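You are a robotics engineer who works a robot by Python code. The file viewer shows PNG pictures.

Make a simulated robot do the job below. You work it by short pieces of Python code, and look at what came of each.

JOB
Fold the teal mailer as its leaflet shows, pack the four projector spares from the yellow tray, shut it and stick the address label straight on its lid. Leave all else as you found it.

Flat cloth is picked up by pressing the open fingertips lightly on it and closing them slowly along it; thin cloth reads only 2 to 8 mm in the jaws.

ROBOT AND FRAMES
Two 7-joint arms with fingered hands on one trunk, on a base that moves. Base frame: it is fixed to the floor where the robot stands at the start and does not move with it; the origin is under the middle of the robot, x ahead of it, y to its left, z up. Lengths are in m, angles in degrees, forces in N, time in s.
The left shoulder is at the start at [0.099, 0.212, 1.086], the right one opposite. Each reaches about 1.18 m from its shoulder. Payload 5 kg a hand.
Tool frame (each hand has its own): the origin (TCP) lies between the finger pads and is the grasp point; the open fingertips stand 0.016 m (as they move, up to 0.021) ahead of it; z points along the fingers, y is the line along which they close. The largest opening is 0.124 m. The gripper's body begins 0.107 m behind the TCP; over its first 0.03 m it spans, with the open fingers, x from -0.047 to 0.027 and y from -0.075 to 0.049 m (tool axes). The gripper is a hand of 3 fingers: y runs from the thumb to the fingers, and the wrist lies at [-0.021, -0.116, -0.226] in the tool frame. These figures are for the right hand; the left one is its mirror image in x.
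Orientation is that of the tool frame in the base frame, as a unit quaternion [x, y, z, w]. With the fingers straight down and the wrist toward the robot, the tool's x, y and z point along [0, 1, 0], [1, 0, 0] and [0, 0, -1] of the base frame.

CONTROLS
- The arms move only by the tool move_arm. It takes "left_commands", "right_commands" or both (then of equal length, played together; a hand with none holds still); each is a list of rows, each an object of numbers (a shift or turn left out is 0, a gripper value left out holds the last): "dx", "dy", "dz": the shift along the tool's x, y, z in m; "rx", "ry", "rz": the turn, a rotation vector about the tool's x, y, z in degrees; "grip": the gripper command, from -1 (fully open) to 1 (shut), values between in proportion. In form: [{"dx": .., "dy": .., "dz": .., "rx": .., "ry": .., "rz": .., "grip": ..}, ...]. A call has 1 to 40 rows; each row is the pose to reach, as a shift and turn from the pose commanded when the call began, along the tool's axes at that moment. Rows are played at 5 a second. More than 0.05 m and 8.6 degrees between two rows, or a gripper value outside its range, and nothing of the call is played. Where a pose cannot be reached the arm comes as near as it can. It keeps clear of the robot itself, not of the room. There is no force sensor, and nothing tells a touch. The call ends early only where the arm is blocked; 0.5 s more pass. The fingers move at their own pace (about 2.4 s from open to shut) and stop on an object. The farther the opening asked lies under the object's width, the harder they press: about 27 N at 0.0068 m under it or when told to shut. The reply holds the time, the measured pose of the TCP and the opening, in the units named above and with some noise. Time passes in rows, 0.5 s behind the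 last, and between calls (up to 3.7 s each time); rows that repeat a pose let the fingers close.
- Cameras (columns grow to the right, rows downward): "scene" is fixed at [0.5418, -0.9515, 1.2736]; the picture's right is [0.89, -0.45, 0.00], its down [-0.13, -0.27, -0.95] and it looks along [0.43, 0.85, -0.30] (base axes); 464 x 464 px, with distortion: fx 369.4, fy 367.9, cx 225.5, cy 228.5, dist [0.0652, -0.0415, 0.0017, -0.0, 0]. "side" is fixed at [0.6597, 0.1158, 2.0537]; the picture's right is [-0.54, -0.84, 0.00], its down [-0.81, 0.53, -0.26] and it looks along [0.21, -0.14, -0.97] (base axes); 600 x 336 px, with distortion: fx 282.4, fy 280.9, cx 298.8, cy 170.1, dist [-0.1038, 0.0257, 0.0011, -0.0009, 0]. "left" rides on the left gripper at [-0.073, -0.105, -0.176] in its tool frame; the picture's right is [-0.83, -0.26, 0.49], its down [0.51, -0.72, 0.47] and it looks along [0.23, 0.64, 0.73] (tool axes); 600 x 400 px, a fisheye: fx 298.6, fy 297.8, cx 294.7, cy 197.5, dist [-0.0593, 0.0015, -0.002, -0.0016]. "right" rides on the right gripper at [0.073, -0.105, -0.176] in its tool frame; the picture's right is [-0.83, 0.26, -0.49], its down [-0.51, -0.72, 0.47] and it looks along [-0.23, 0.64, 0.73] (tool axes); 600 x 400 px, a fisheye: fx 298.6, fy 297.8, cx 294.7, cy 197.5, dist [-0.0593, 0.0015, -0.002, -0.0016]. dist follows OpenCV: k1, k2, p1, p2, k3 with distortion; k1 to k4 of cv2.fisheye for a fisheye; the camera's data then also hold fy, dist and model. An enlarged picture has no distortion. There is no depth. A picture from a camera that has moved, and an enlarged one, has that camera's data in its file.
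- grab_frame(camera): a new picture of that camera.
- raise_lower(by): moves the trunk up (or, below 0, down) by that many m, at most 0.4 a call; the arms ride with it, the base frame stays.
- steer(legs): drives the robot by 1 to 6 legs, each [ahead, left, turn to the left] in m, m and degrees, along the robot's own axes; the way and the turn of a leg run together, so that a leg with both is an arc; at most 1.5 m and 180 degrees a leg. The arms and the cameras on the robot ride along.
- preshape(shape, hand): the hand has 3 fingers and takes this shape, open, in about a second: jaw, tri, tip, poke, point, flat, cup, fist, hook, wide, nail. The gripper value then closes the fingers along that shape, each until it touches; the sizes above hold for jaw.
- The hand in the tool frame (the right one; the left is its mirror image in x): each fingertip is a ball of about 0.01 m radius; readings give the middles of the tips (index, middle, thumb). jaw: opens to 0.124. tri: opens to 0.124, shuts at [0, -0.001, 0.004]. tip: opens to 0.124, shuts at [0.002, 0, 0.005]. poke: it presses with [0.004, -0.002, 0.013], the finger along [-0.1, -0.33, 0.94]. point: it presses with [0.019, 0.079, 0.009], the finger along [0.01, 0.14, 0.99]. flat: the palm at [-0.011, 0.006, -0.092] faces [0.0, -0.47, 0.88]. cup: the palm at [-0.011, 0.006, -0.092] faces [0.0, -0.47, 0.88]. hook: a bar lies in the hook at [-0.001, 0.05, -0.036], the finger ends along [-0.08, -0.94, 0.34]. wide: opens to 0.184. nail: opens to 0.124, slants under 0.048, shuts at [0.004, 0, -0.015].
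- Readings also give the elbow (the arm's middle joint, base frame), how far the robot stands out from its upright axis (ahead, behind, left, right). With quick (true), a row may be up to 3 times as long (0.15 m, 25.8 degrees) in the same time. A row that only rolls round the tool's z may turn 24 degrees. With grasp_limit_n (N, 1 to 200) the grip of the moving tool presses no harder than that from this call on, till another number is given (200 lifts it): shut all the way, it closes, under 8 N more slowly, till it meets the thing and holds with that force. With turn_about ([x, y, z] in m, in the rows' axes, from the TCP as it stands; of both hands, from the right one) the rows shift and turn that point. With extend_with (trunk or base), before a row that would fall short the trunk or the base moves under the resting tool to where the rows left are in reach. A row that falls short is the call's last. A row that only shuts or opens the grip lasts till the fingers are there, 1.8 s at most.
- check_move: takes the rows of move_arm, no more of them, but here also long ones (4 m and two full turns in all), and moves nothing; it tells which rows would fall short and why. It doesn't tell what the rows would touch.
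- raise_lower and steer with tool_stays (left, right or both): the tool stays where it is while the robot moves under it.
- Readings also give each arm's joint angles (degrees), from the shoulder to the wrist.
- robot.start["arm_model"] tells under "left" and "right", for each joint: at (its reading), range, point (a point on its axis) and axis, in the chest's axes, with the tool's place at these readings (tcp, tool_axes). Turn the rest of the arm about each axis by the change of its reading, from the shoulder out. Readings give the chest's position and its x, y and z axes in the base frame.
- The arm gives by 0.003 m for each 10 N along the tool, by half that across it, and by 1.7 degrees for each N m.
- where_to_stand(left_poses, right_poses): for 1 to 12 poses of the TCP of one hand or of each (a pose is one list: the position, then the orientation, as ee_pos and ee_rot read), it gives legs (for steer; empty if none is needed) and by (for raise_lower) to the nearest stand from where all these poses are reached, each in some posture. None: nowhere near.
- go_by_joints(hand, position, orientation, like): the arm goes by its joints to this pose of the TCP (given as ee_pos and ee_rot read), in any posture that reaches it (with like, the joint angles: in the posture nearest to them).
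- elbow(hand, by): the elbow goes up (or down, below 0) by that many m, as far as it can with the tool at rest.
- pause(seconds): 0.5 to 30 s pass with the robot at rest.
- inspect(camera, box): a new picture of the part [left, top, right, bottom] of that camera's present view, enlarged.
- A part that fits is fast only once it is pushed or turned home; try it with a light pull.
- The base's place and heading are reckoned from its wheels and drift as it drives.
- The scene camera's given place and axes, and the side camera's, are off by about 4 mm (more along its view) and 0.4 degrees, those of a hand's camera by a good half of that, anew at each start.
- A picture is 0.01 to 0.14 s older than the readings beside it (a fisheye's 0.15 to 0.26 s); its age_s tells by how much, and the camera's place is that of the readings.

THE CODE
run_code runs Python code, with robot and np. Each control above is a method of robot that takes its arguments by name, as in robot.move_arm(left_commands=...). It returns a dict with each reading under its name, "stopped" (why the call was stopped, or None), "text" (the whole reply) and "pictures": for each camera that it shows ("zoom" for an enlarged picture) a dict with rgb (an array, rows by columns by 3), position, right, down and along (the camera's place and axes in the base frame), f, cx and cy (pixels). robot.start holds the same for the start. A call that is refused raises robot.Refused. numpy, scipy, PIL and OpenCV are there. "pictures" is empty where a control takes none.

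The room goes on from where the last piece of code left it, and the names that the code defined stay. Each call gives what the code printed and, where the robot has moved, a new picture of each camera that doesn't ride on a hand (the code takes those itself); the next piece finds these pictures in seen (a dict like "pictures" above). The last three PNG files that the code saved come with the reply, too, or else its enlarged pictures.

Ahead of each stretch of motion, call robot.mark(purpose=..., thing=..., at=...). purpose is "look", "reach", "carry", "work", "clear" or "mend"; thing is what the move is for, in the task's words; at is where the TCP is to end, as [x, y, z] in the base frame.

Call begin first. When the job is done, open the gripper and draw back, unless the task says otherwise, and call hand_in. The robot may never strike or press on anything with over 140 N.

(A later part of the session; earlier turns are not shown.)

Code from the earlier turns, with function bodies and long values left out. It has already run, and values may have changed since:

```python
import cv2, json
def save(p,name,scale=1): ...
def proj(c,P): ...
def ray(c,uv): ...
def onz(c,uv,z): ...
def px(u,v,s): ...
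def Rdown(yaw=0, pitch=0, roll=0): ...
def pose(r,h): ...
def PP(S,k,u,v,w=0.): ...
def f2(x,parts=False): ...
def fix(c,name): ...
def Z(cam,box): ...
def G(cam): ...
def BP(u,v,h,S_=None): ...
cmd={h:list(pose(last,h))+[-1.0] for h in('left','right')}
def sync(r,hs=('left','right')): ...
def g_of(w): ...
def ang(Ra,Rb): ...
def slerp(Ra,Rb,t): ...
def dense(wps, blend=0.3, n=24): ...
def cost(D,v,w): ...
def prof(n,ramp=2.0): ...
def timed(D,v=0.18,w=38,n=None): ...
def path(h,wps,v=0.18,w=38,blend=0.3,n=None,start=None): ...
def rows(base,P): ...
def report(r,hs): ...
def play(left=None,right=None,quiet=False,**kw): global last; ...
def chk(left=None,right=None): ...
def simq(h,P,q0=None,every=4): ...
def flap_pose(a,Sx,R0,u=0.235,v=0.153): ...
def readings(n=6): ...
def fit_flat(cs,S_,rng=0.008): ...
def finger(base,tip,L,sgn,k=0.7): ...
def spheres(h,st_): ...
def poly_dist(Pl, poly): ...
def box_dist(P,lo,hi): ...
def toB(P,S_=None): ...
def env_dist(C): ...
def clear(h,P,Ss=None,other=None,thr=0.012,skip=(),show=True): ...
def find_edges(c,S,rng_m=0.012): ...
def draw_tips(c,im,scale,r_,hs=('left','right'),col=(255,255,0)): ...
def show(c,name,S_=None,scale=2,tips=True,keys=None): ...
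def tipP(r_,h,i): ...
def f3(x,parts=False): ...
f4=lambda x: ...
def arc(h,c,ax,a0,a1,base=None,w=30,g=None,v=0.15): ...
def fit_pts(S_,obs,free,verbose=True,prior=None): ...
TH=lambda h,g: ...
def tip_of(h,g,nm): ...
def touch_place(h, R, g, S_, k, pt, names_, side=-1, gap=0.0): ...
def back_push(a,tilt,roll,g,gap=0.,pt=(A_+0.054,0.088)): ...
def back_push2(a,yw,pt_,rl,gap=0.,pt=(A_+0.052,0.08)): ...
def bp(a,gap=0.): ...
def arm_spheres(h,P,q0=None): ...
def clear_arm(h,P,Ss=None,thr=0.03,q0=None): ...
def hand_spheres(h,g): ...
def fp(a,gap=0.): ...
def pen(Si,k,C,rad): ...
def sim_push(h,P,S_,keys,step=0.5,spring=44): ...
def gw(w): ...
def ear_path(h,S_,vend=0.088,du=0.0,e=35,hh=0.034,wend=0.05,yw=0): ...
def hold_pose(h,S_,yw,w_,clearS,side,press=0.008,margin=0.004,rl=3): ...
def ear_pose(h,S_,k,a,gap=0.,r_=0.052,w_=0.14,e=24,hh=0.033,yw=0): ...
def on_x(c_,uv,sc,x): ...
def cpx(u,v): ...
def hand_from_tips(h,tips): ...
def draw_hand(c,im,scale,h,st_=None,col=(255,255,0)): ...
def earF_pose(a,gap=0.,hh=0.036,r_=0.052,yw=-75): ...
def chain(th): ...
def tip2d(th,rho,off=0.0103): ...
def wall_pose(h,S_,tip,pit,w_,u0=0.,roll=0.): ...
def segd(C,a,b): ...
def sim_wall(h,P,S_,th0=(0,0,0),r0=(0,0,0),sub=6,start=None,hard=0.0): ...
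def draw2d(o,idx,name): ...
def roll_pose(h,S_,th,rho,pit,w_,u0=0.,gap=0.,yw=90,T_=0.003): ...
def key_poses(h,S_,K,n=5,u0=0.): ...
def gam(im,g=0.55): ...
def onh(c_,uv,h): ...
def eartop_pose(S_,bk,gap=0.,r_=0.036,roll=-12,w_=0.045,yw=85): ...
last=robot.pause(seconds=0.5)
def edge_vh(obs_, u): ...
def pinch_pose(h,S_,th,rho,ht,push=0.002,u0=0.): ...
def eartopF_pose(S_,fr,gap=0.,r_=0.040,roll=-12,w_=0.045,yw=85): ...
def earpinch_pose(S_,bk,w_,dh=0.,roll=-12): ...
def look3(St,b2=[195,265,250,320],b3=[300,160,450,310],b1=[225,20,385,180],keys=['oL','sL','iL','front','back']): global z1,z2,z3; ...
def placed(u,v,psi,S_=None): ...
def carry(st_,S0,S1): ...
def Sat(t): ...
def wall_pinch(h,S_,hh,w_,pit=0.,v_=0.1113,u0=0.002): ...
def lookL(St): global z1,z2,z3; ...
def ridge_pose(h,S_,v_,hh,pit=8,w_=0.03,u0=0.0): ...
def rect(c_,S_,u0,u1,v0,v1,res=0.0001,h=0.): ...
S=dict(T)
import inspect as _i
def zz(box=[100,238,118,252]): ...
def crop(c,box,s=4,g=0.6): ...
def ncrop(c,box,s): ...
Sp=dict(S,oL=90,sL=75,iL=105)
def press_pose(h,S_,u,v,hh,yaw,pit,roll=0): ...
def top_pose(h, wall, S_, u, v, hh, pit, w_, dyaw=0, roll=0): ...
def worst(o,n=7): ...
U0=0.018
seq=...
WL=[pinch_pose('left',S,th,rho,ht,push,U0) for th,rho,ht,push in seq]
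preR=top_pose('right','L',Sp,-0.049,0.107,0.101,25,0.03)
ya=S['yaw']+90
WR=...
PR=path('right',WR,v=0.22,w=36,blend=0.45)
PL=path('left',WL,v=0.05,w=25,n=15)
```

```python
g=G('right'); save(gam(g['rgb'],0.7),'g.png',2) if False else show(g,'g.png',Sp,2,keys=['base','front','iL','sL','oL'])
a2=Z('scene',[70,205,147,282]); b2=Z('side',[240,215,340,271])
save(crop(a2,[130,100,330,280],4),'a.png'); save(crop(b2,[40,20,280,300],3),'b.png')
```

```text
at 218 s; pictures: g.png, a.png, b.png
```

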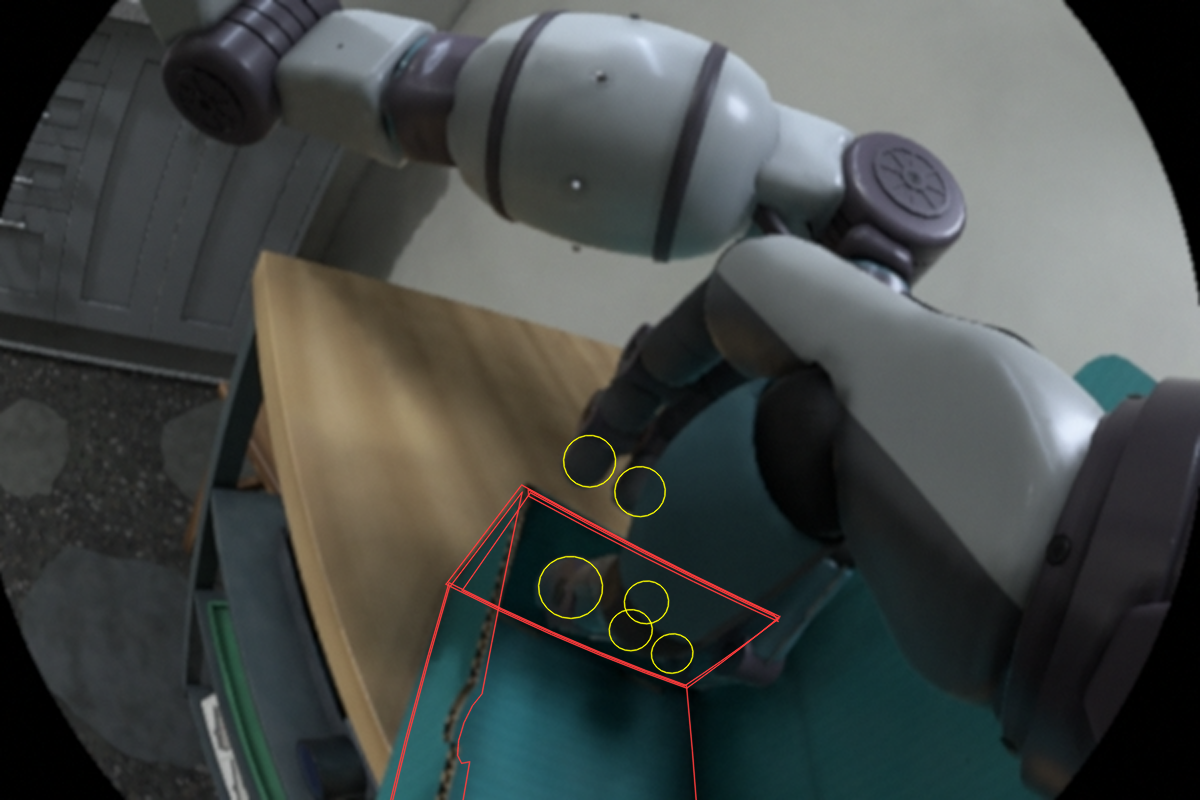

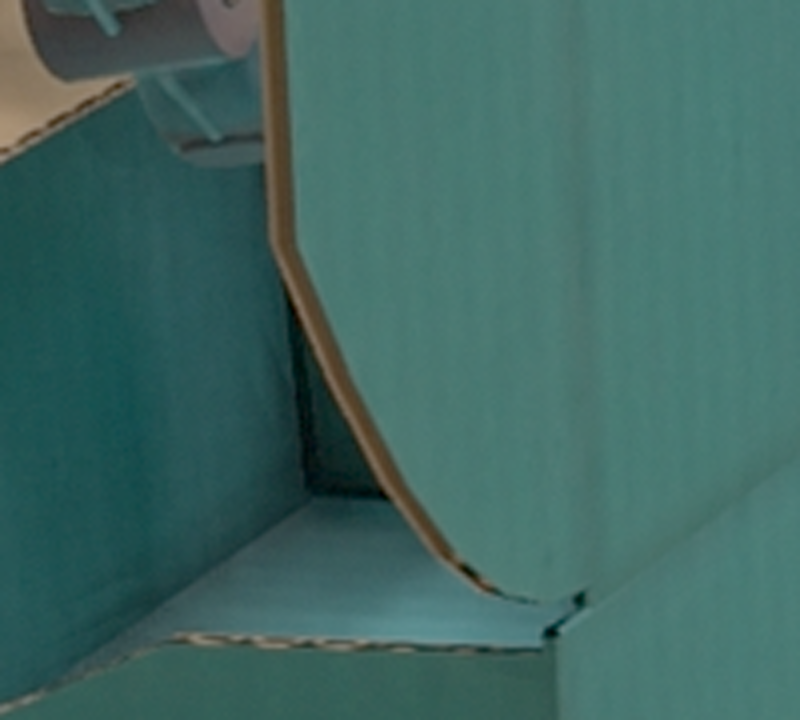

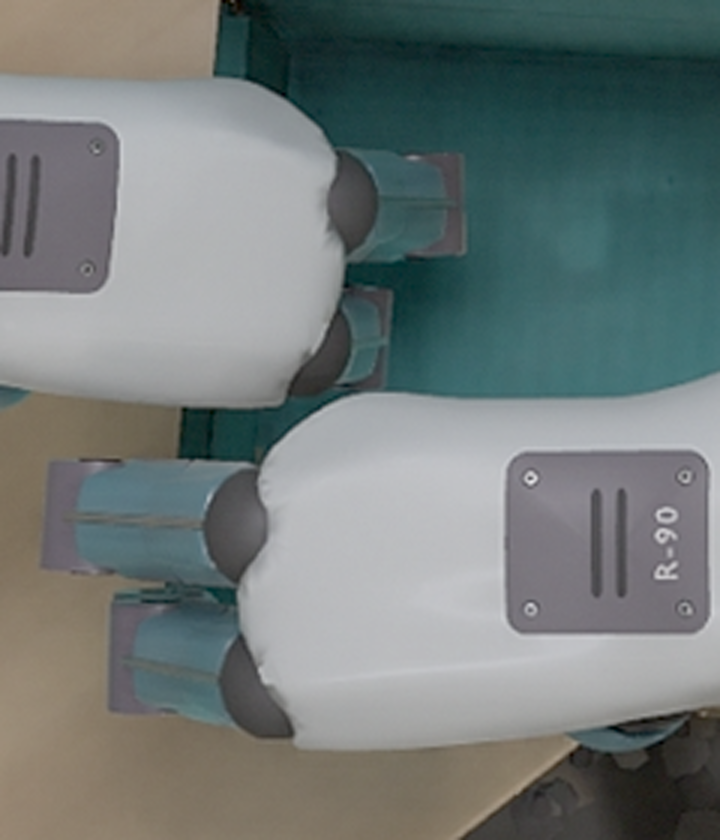

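```python
z1=Z('right',[215,270,315,337]); z2=Z('right',[225,215,325,282])
def nrm(im,p=97,g=0.7):
    im=im.astype(float); return (np.clip(im/np.percentile(im,p),0,1)**g*255).astype(np.uint8)
save(cv2.resize(nrm(z1['rgb'],90),None,fx=2,fy=2,interpolation=cv2.INTER_CUBIC),'z1.png'); save(cv2.resize(nrm(z2['rgb'],70),None,fx=2,fy=2,interpolation=cv2.INTER_CUBIC),'z2.png')
```

```text
at 218 s; pictures: z1.png, z2.png
```

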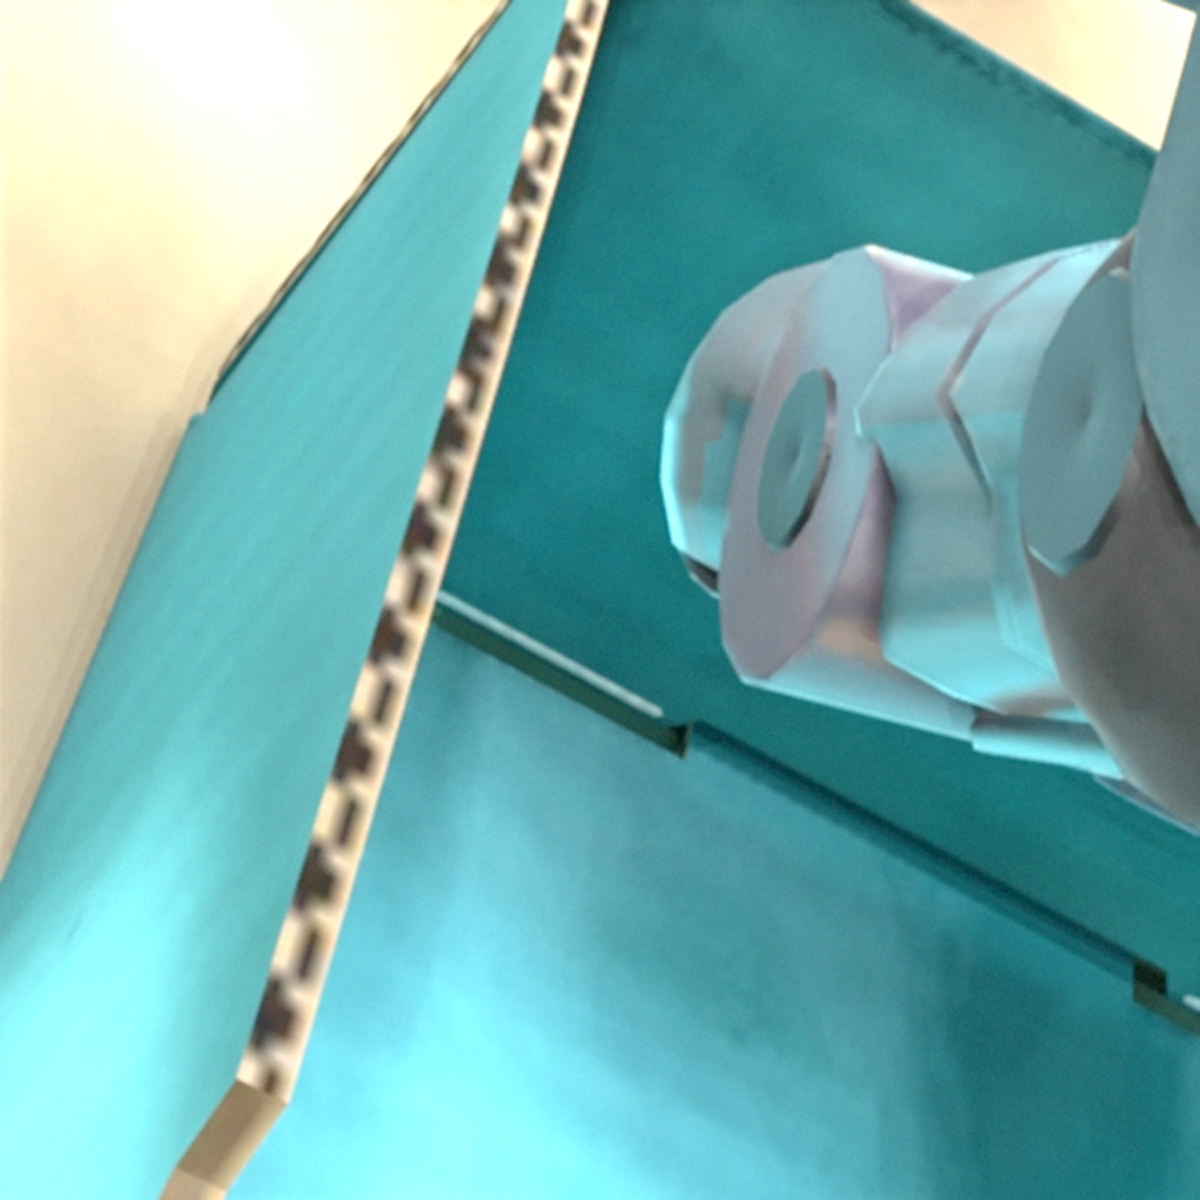

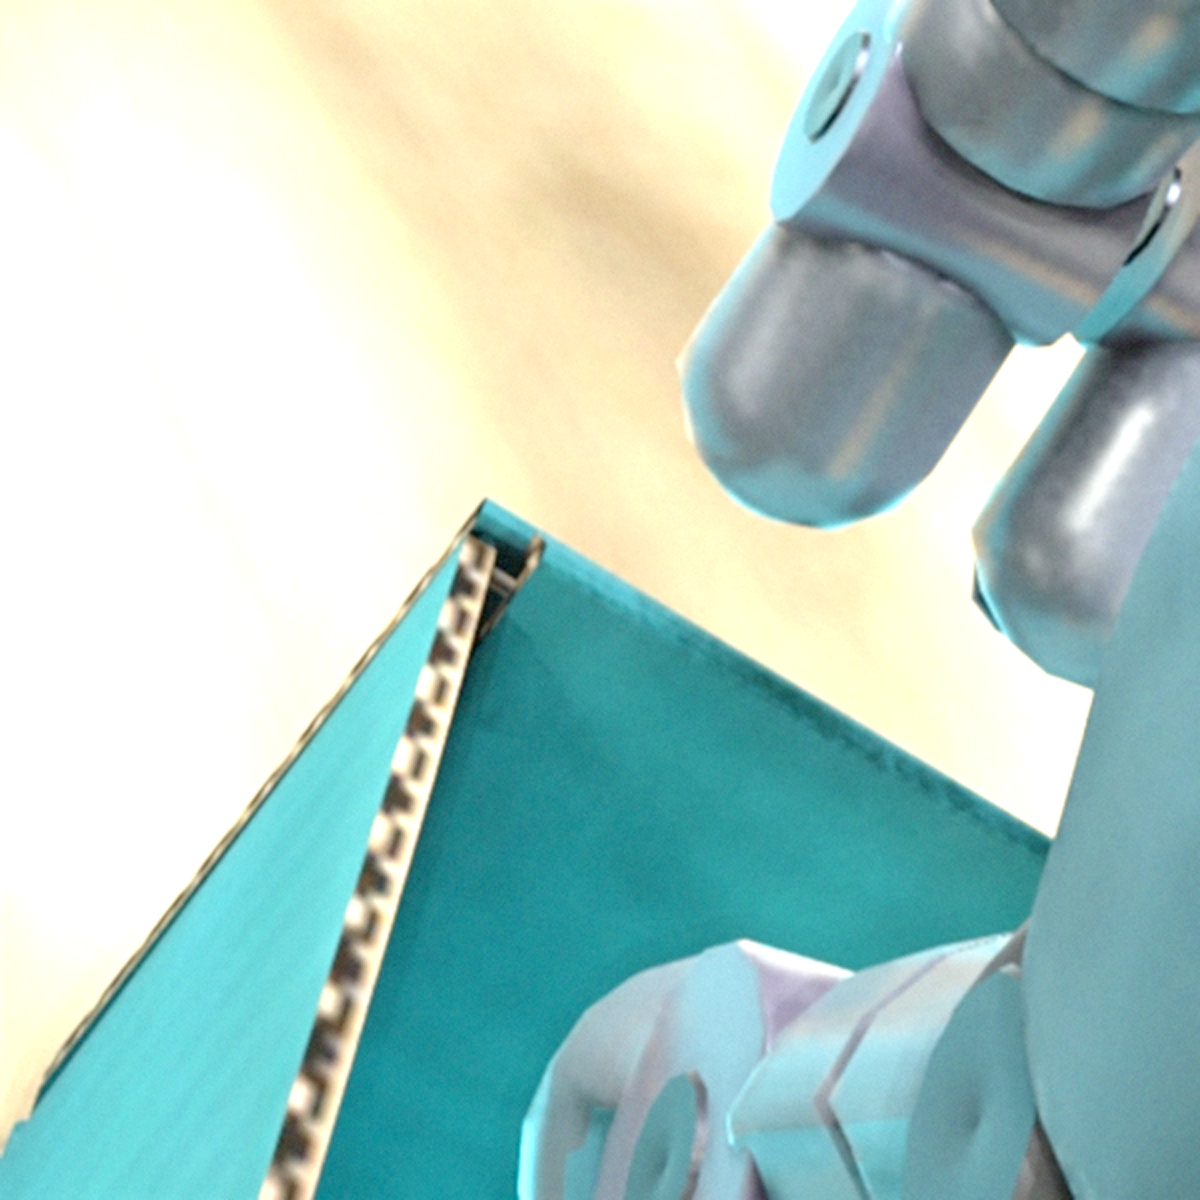

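```python
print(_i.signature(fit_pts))
sd=Z('side',[225,180,365,310])
show(sd,'sd.png',None,2,tips=False)
sc=Z('scene',[20,150,180,310]); show(sc,'sc.png',None,2,tips=False)
print(PP(S,'base',0,0,0),PP(S,'base',0,0,0.001),PP(S,'front',-0.1458,0.1125,0),PP(S,'front',-0.1458,0.1125,0.001))
```

```text
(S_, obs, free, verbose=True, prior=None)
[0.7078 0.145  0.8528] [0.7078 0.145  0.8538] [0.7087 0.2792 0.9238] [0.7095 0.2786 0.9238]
at 218 s; pictures: sd.png, sc.png
```

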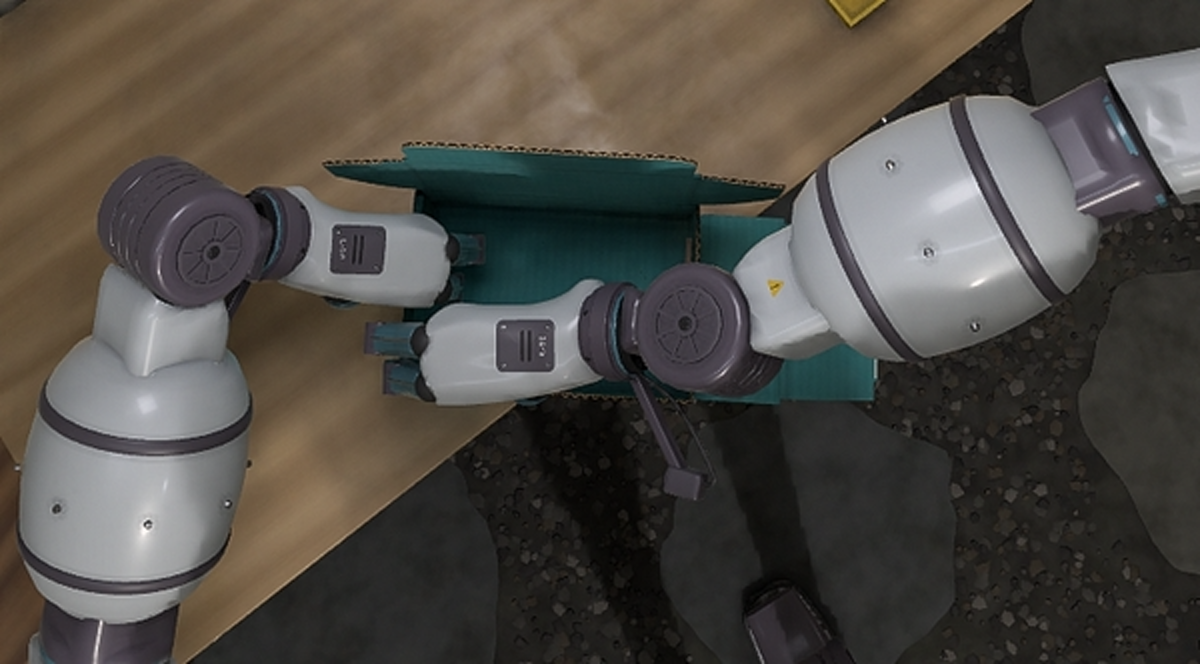

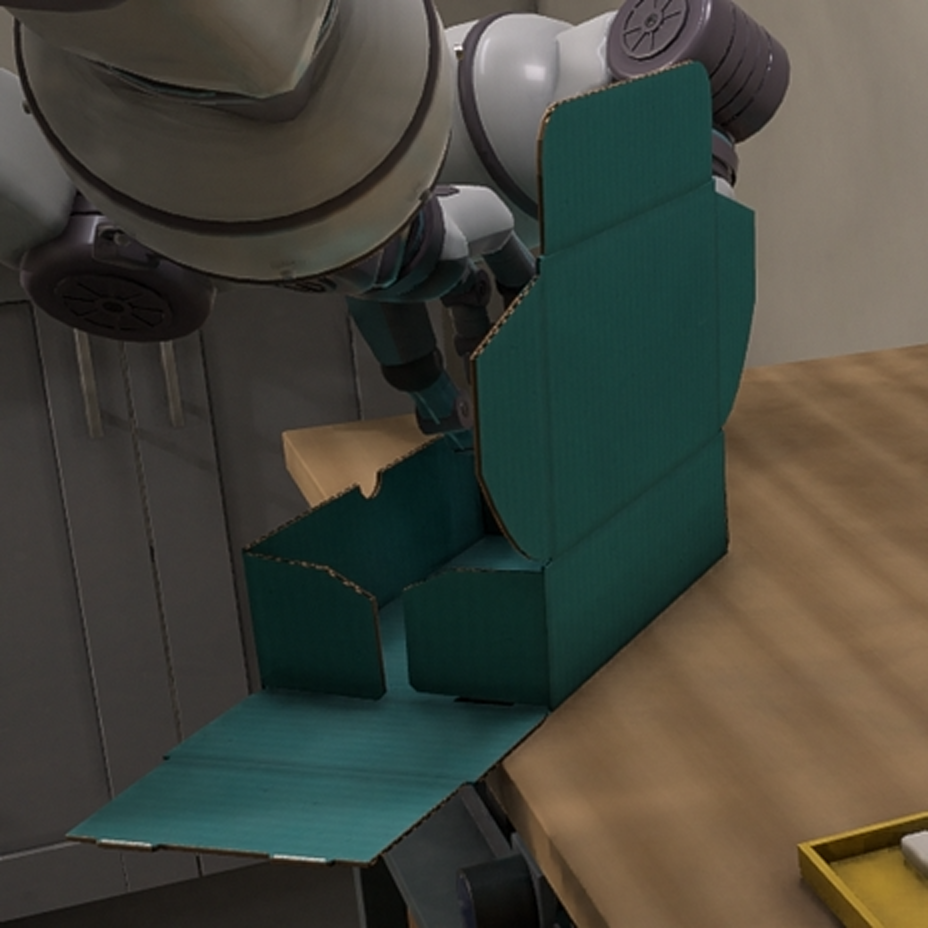

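```python
obs=[(z2,2,(478,541),'front',(-0.1458,0.1125,-0.001)),(z1,2,(263,1088),'front',(-0.1458,0.012,-0.001)),
     (z2,2,(486,503),'oL',(-0.0748,0.1888,-0.001)),
     (sc,2,(68,836),'iR',(-0.0678,-0.2654,0)),(sc,2,(373,862),'iR',(0.0678,-0.2654,0)),(sc,2,(245,551),'front',(-0.1458,-0.1125,-0.001)),
     (sd,2,(872,400),'iR',(-0.0678,-0.2654,0)),(sd,2,(779,402),'oR',(-0.0748,-0.1888,0))]
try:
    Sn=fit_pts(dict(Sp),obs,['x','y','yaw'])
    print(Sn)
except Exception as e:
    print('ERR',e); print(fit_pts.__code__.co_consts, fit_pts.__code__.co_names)
```

```text
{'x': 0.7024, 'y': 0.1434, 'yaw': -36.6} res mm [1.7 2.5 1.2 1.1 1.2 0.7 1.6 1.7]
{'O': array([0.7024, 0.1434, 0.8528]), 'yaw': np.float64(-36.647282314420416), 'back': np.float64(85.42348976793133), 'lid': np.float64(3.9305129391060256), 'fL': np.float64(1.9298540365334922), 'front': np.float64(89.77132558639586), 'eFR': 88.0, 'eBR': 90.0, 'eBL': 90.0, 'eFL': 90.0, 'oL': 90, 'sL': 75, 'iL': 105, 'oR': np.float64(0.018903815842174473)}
at 218 s; pictures: none, as the robot has not moved
```

```python
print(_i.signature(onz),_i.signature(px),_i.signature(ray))
S=dict(Sn,sL=72,iL=109)
for p in [(541,544),(800,695),(1045,850)]:
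    uv=px(p[0],p[1],2); X=onz(z2,uv,0.8528+0.0755) if onz.__code__.co_argcount==3 else onz(z2,uv[0],uv[1],0.8528+0.0755)
    print(toB(X,S).round(4))
for h in ('left','right'):
    p,R=pose(last,h)[:2]
    for t in last[h+'_fingertips']: print(h,toB(p+R@np.array(t),S).round(4))
```

```text
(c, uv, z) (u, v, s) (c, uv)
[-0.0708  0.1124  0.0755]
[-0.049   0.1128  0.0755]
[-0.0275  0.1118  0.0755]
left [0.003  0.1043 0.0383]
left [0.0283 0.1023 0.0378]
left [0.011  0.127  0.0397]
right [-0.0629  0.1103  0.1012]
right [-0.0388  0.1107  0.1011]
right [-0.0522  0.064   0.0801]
at 218 s; pictures: none, as the robot has not moved
```

```python
L0=list(cmd['left']); R0=list(cmd['right'])
robot.mark(purpose='work',thing='top fold of the left side wall of the mailer',at=[float(x) for x in R0[0]+np.array([0,0,-0.02])])
play(left=[(L0[0]+np.array([0,0,0.004]),L0[1],L0[2])],grasp_limit_n=7)
vv=BP(0,1,0,S)-BP(0,0,0,S)
P=[(R0[0]+np.array([0,0,-d])-vv*0.0005,R0[1],R0[2]) for d in (0.006,0.013,0.019,0.025,0.030)]
play(right=P,grasp_limit_n=200)
print(last['left_width'],last['left_fingertips'])
```

```text
t 219.0 rows 1
left pos [0.7803 0.23   0.8959] err mm [-0.4  0.1  3.3] deg [-0.2  0.1 -0.2] w 0.0131 q [70.4, 21.7, -45.5, 91.1, 87.0, -97.9, -68.1] 
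   tips [[-0.0073, 0.0135, 0.0044], [0.016, 0.0147, 0.0026], [0.0005, -0.0123, 0.0026]]
t 220.5 rows 5
right pos [0.71   0.2416 0.9258] err mm [ 1.  -1.2  8.3] deg [ 1.4 -0.9 -0. ] w 0.032 q [-64.4, 128.8, 55.9, 128.6, -12.7, -22.2, 93.8] 
   tips [[0.0077, 0.0311, 0.0063], [-0.0148, 0.0246, 0.0042], [0.0007, -0.0257, 0.0044]]
0.0116 [[-0.009, 0.0123, 0.0041], [0.016, 0.0147, 0.0026], [0.0008, -0.0145, 0.0031]]
at 221 s; pictures: scene, side
```

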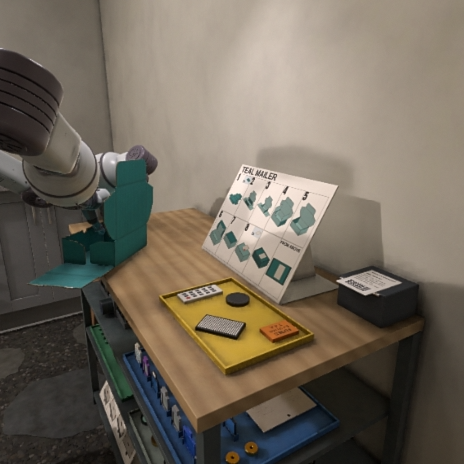

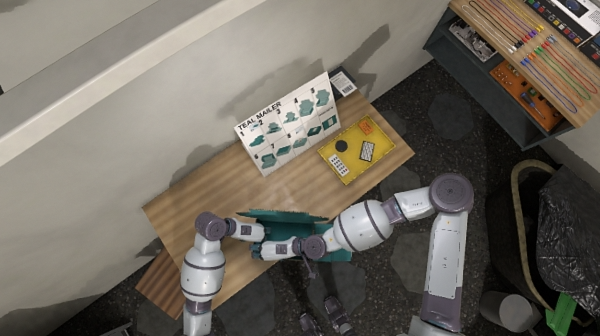

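```python
def zat(cam,X,half=50):
    g=G(cam); uv=np.array(proj(g,np.array(X))).ravel(); return Z(cam,[int(uv[0]-half),int(uv[1]-half),int(uv[0]+half),int(uv[1]+half)])
y1=zat('right',BP(-0.03,0.11,0.0,S)); y2=zat('right',BP(-0.06,0.11,0.07,S))
save(cv2.resize(nrm(y1['rgb'],90),None,fx=2,fy=2,interpolation=cv2.INTER_CUBIC),'z1.png'); save(cv2.resize(nrm(y2['rgb'],70),None,fx=2,fy=2,interpolation=cv2.INTER_CUBIC),'z2.png')
```

```text
at 221 s; pictures: z1.png, z2.png
```

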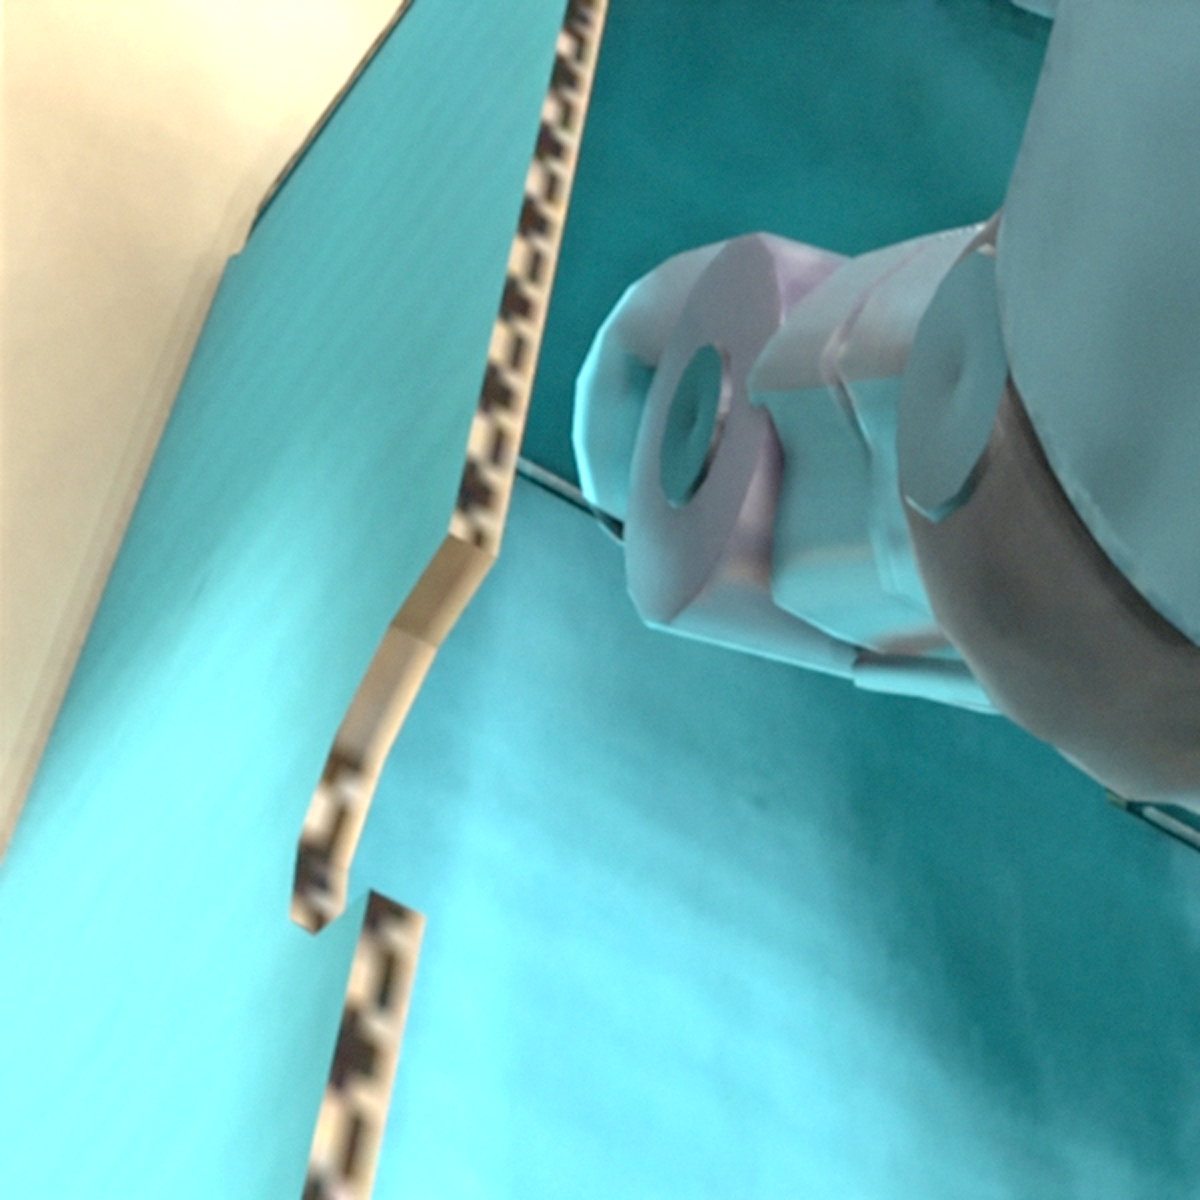

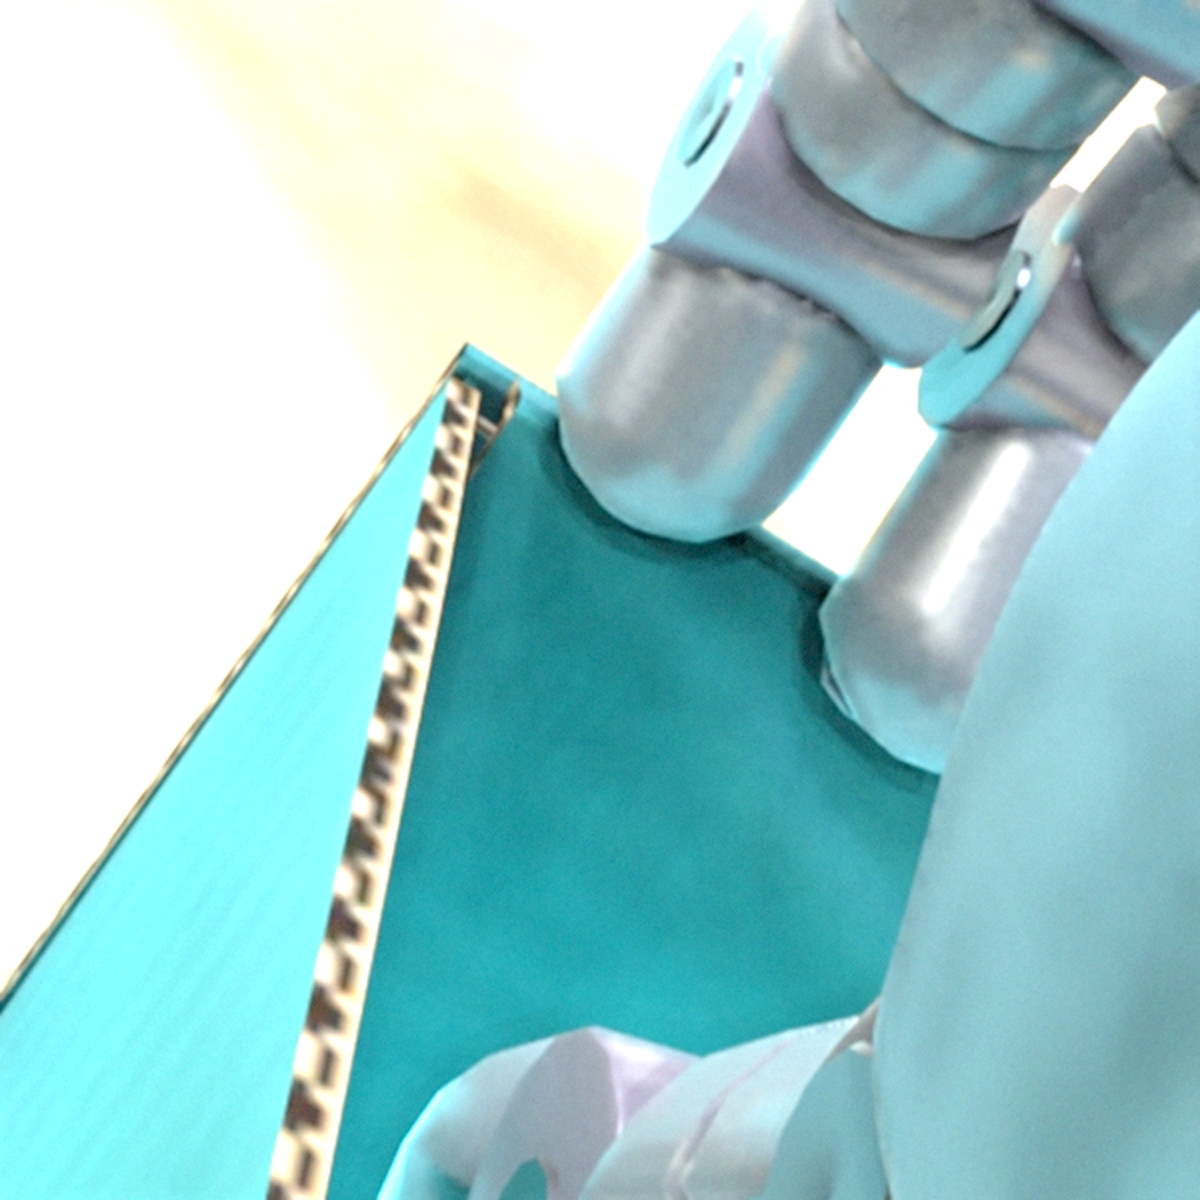

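```python
vv=BP(0,1,0,S)-BP(0,0,0,S)
P=[(R0[0]+np.array([0,0,-d])-vv*e,R0[1],R0[2]) for d,e in ((0.034,0.0012),(0.038,0.002))]
play(right=P)
print(last['left_width'],last['left_fingertips'],last['left_ee_pos'])
y3=zat('right',BP(-0.03,0.11,0.0,S)); y4=zat('right',BP(-0.06,0.11,0.07,S)); y5=zat('right',BP(0.035,0.11,0.0,S))
save(np.hstack([cv2.resize(nrm(y_['rgb'],90)[150:400,150:400],None,fx=2.4,fy=2.4,interpolation=cv2.INTER_CUBIC) for y_ in (y1,y3)]),'z1.png')
save(cv2.resize(nrm(y4['rgb'],70),None,fx=2,fy=2,interpolation=cv2.INTER_CUBIC),'z2.png')
save(cv2.resize(nrm(y5['rgb'],90),None,fx=2,fy=2,interpolation=cv2.INTER_CUBIC),'z3.png')
```

```text
t 221.6 rows 2
right pos [0.7095 0.241  0.9267] err mm [ 1.4 -0.6 17.2] deg [ 2.5 -1.3 -0.1] w 0.032 q [-65.0, 128.2, 55.9, 128.5, -16.6, -21.9, 96.9] 
   tips [[0.0088, 0.0286, 0.0046], [-0.0152, 0.0235, 0.0042], [0.0007, -0.0257, 0.0044]]
0.0108 [[-0.0093, 0.0131, 0.0041], [0.0152, 0.0139, 0.0044], [-0.0002, -0.0133, 0.003]] [0.7789, 0.2297, 0.8941]
at 222 s; pictures: scene, side, z1.png, z2.png, z3.png
```

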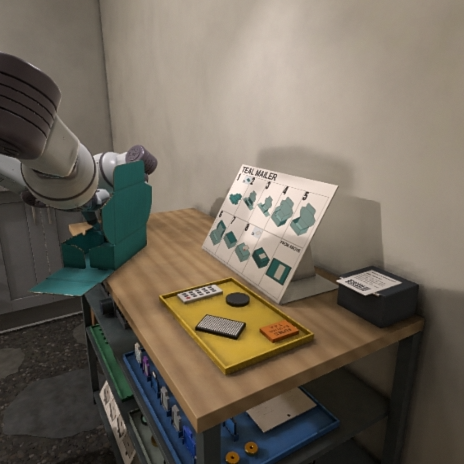

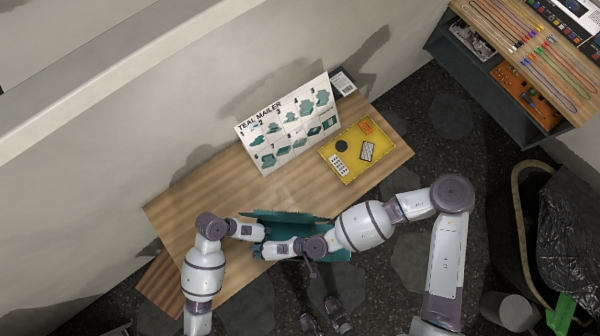

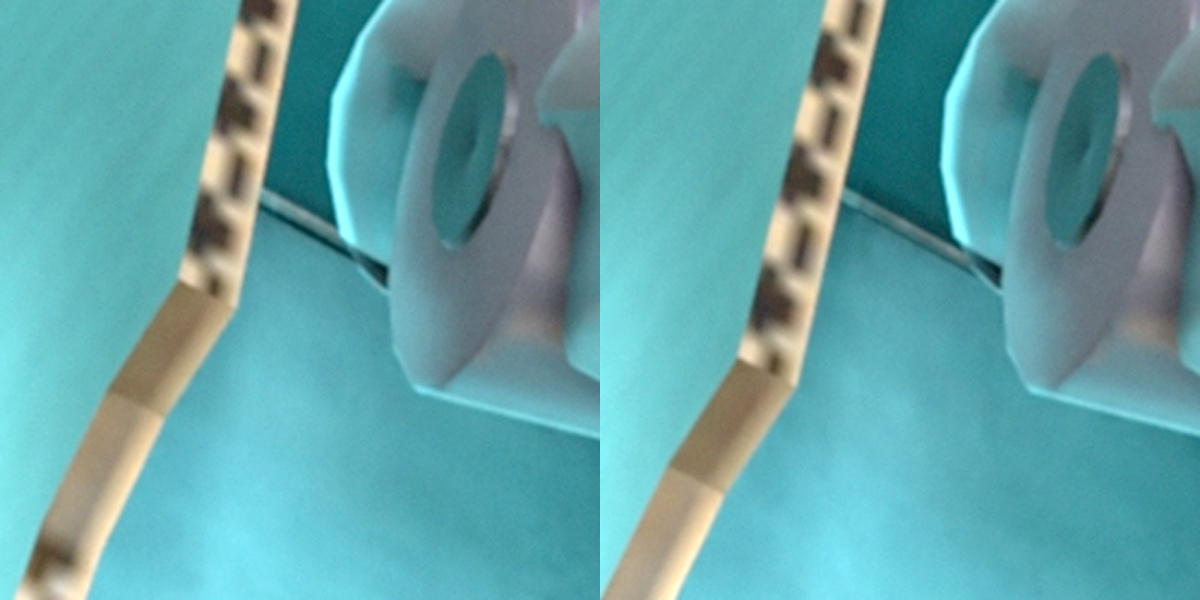

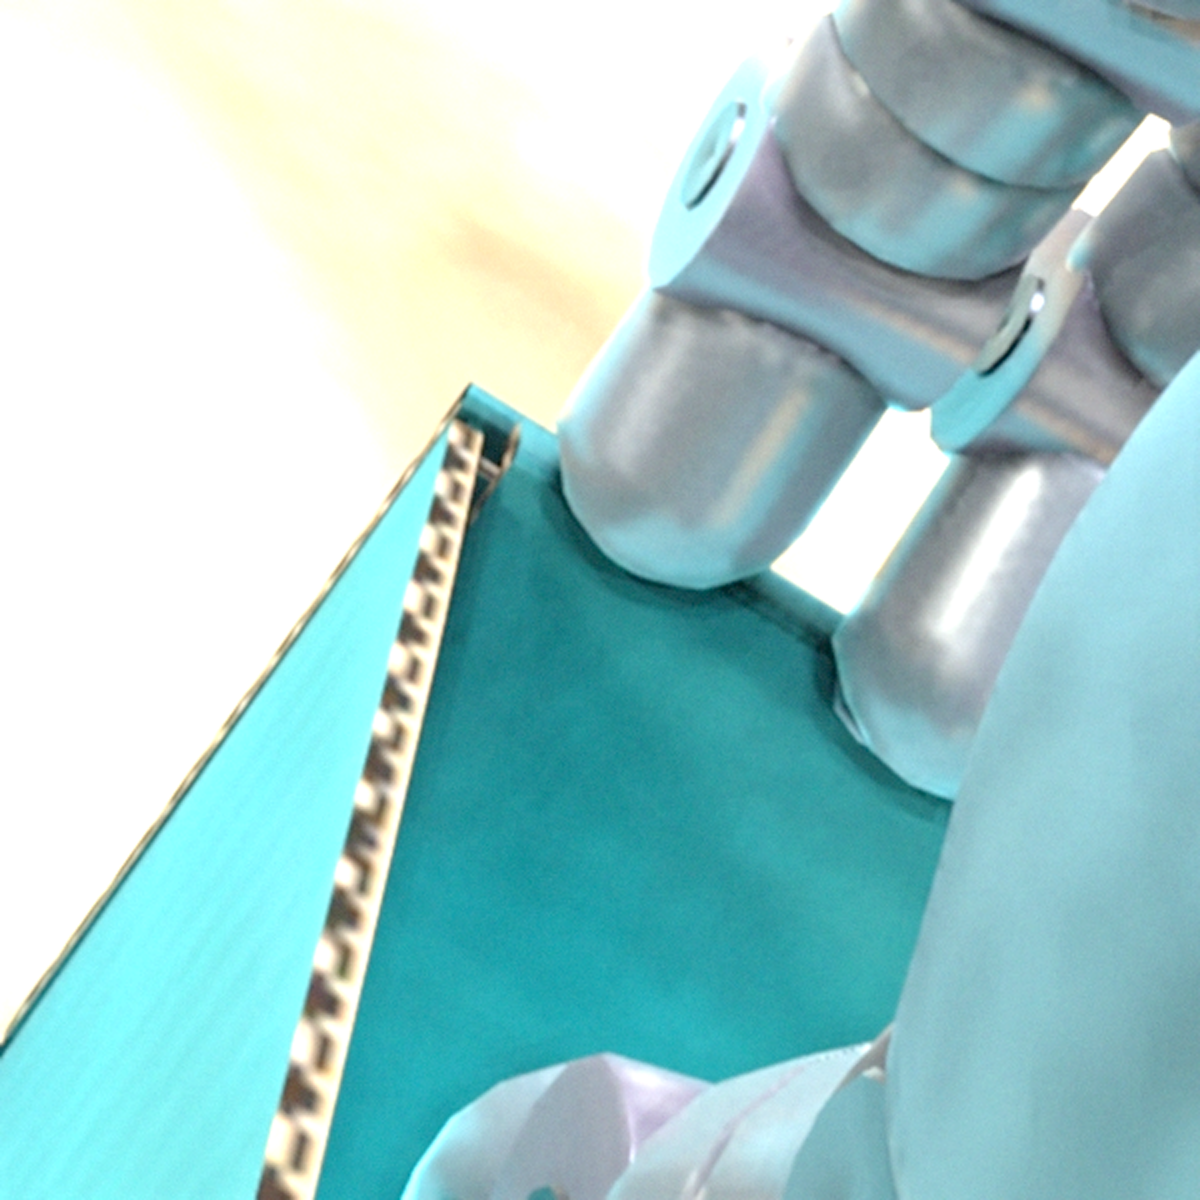

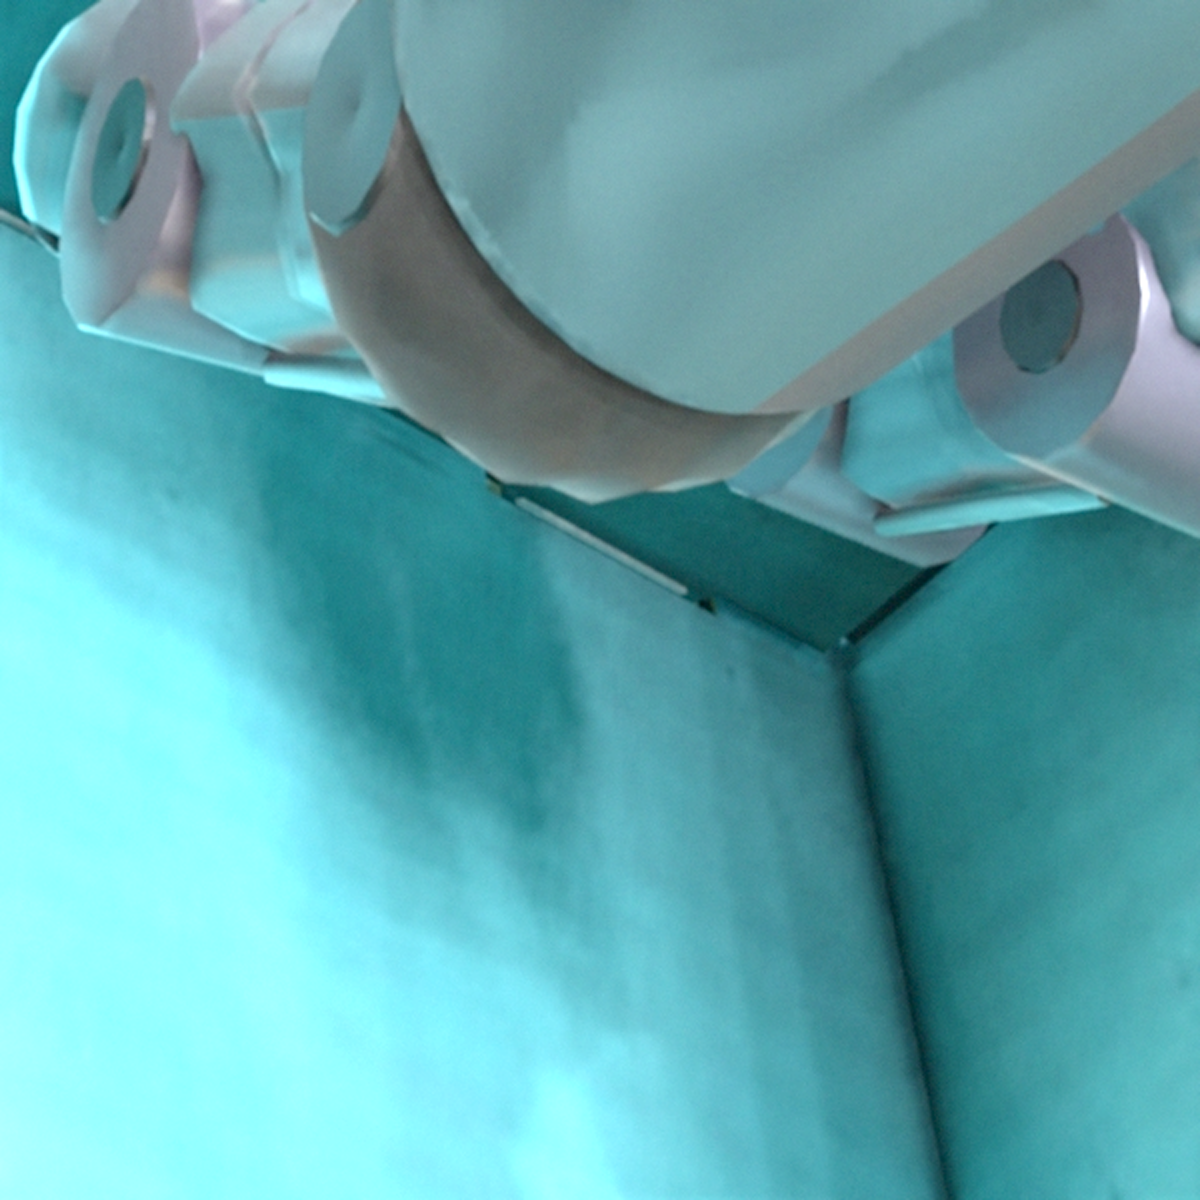

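```python
robot.mark(purpose='clear',thing='top fold of the left side wall of the mailer',at=[float(x) for x in R0[0]+np.array([0,0,-0.011])])
P=[(R0[0]+np.array([0,0,-d])-vv*e,R0[1],R0[2]) for d,e in ((0.031,0.001),(0.023,0.0),(0.016,-0.0005),(0.011,-0.0005))]
play(right=P)
print(last['left_width'],last['left_fingertips'],last['left_ee_pos'])
y6=zat('right',BP(-0.03,0.11,0.0,S)); y7=zat('right',BP(-0.06,0.11,0.07,S)); y8=zat('right',BP(0.035,0.11,0.0,S))
save(cv2.resize(nrm(y6['rgb'],90),None,fx=2,fy=2,interpolation=cv2.INTER_CUBIC),'z1.png')
save(cv2.resize(nrm(y7['rgb'],70),None,fx=2,fy=2,interpolation=cv2.INTER_CUBIC),'z2.png')
save(np.hstack([cv2.resize(nrm(y_['rgb'],90)[200:370,200:450],None,fx=2.4,fy=2.4,interpolation=cv2.INTER_CUBIC) for y_ in (y5,y8)]),'z3.png')
```

```text
t 223.5 rows 4
right pos [0.7108 0.2438 0.9372] err mm [1.2 0.2 0.7] deg [ 0.1 -0.3  0. ] w 0.0286 q [-57.2, 130.9, 50.8, 129.9, -11.9, -23.3, 97.3] 
   tips [[0.0082, 0.0239, 0.0055], [-0.016, 0.0246, 0.0059], [0.0007, -0.0257, 0.0044]]
0.0099 [[-0.0086, 0.0134, 0.0053], [0.0155, 0.0138, 0.004], [-0.0018, -0.0128, 0.0018]] [0.781, 0.2302, 0.8945]
at 224 s; pictures: scene, side, z1.png, z2.png, z3.png
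```

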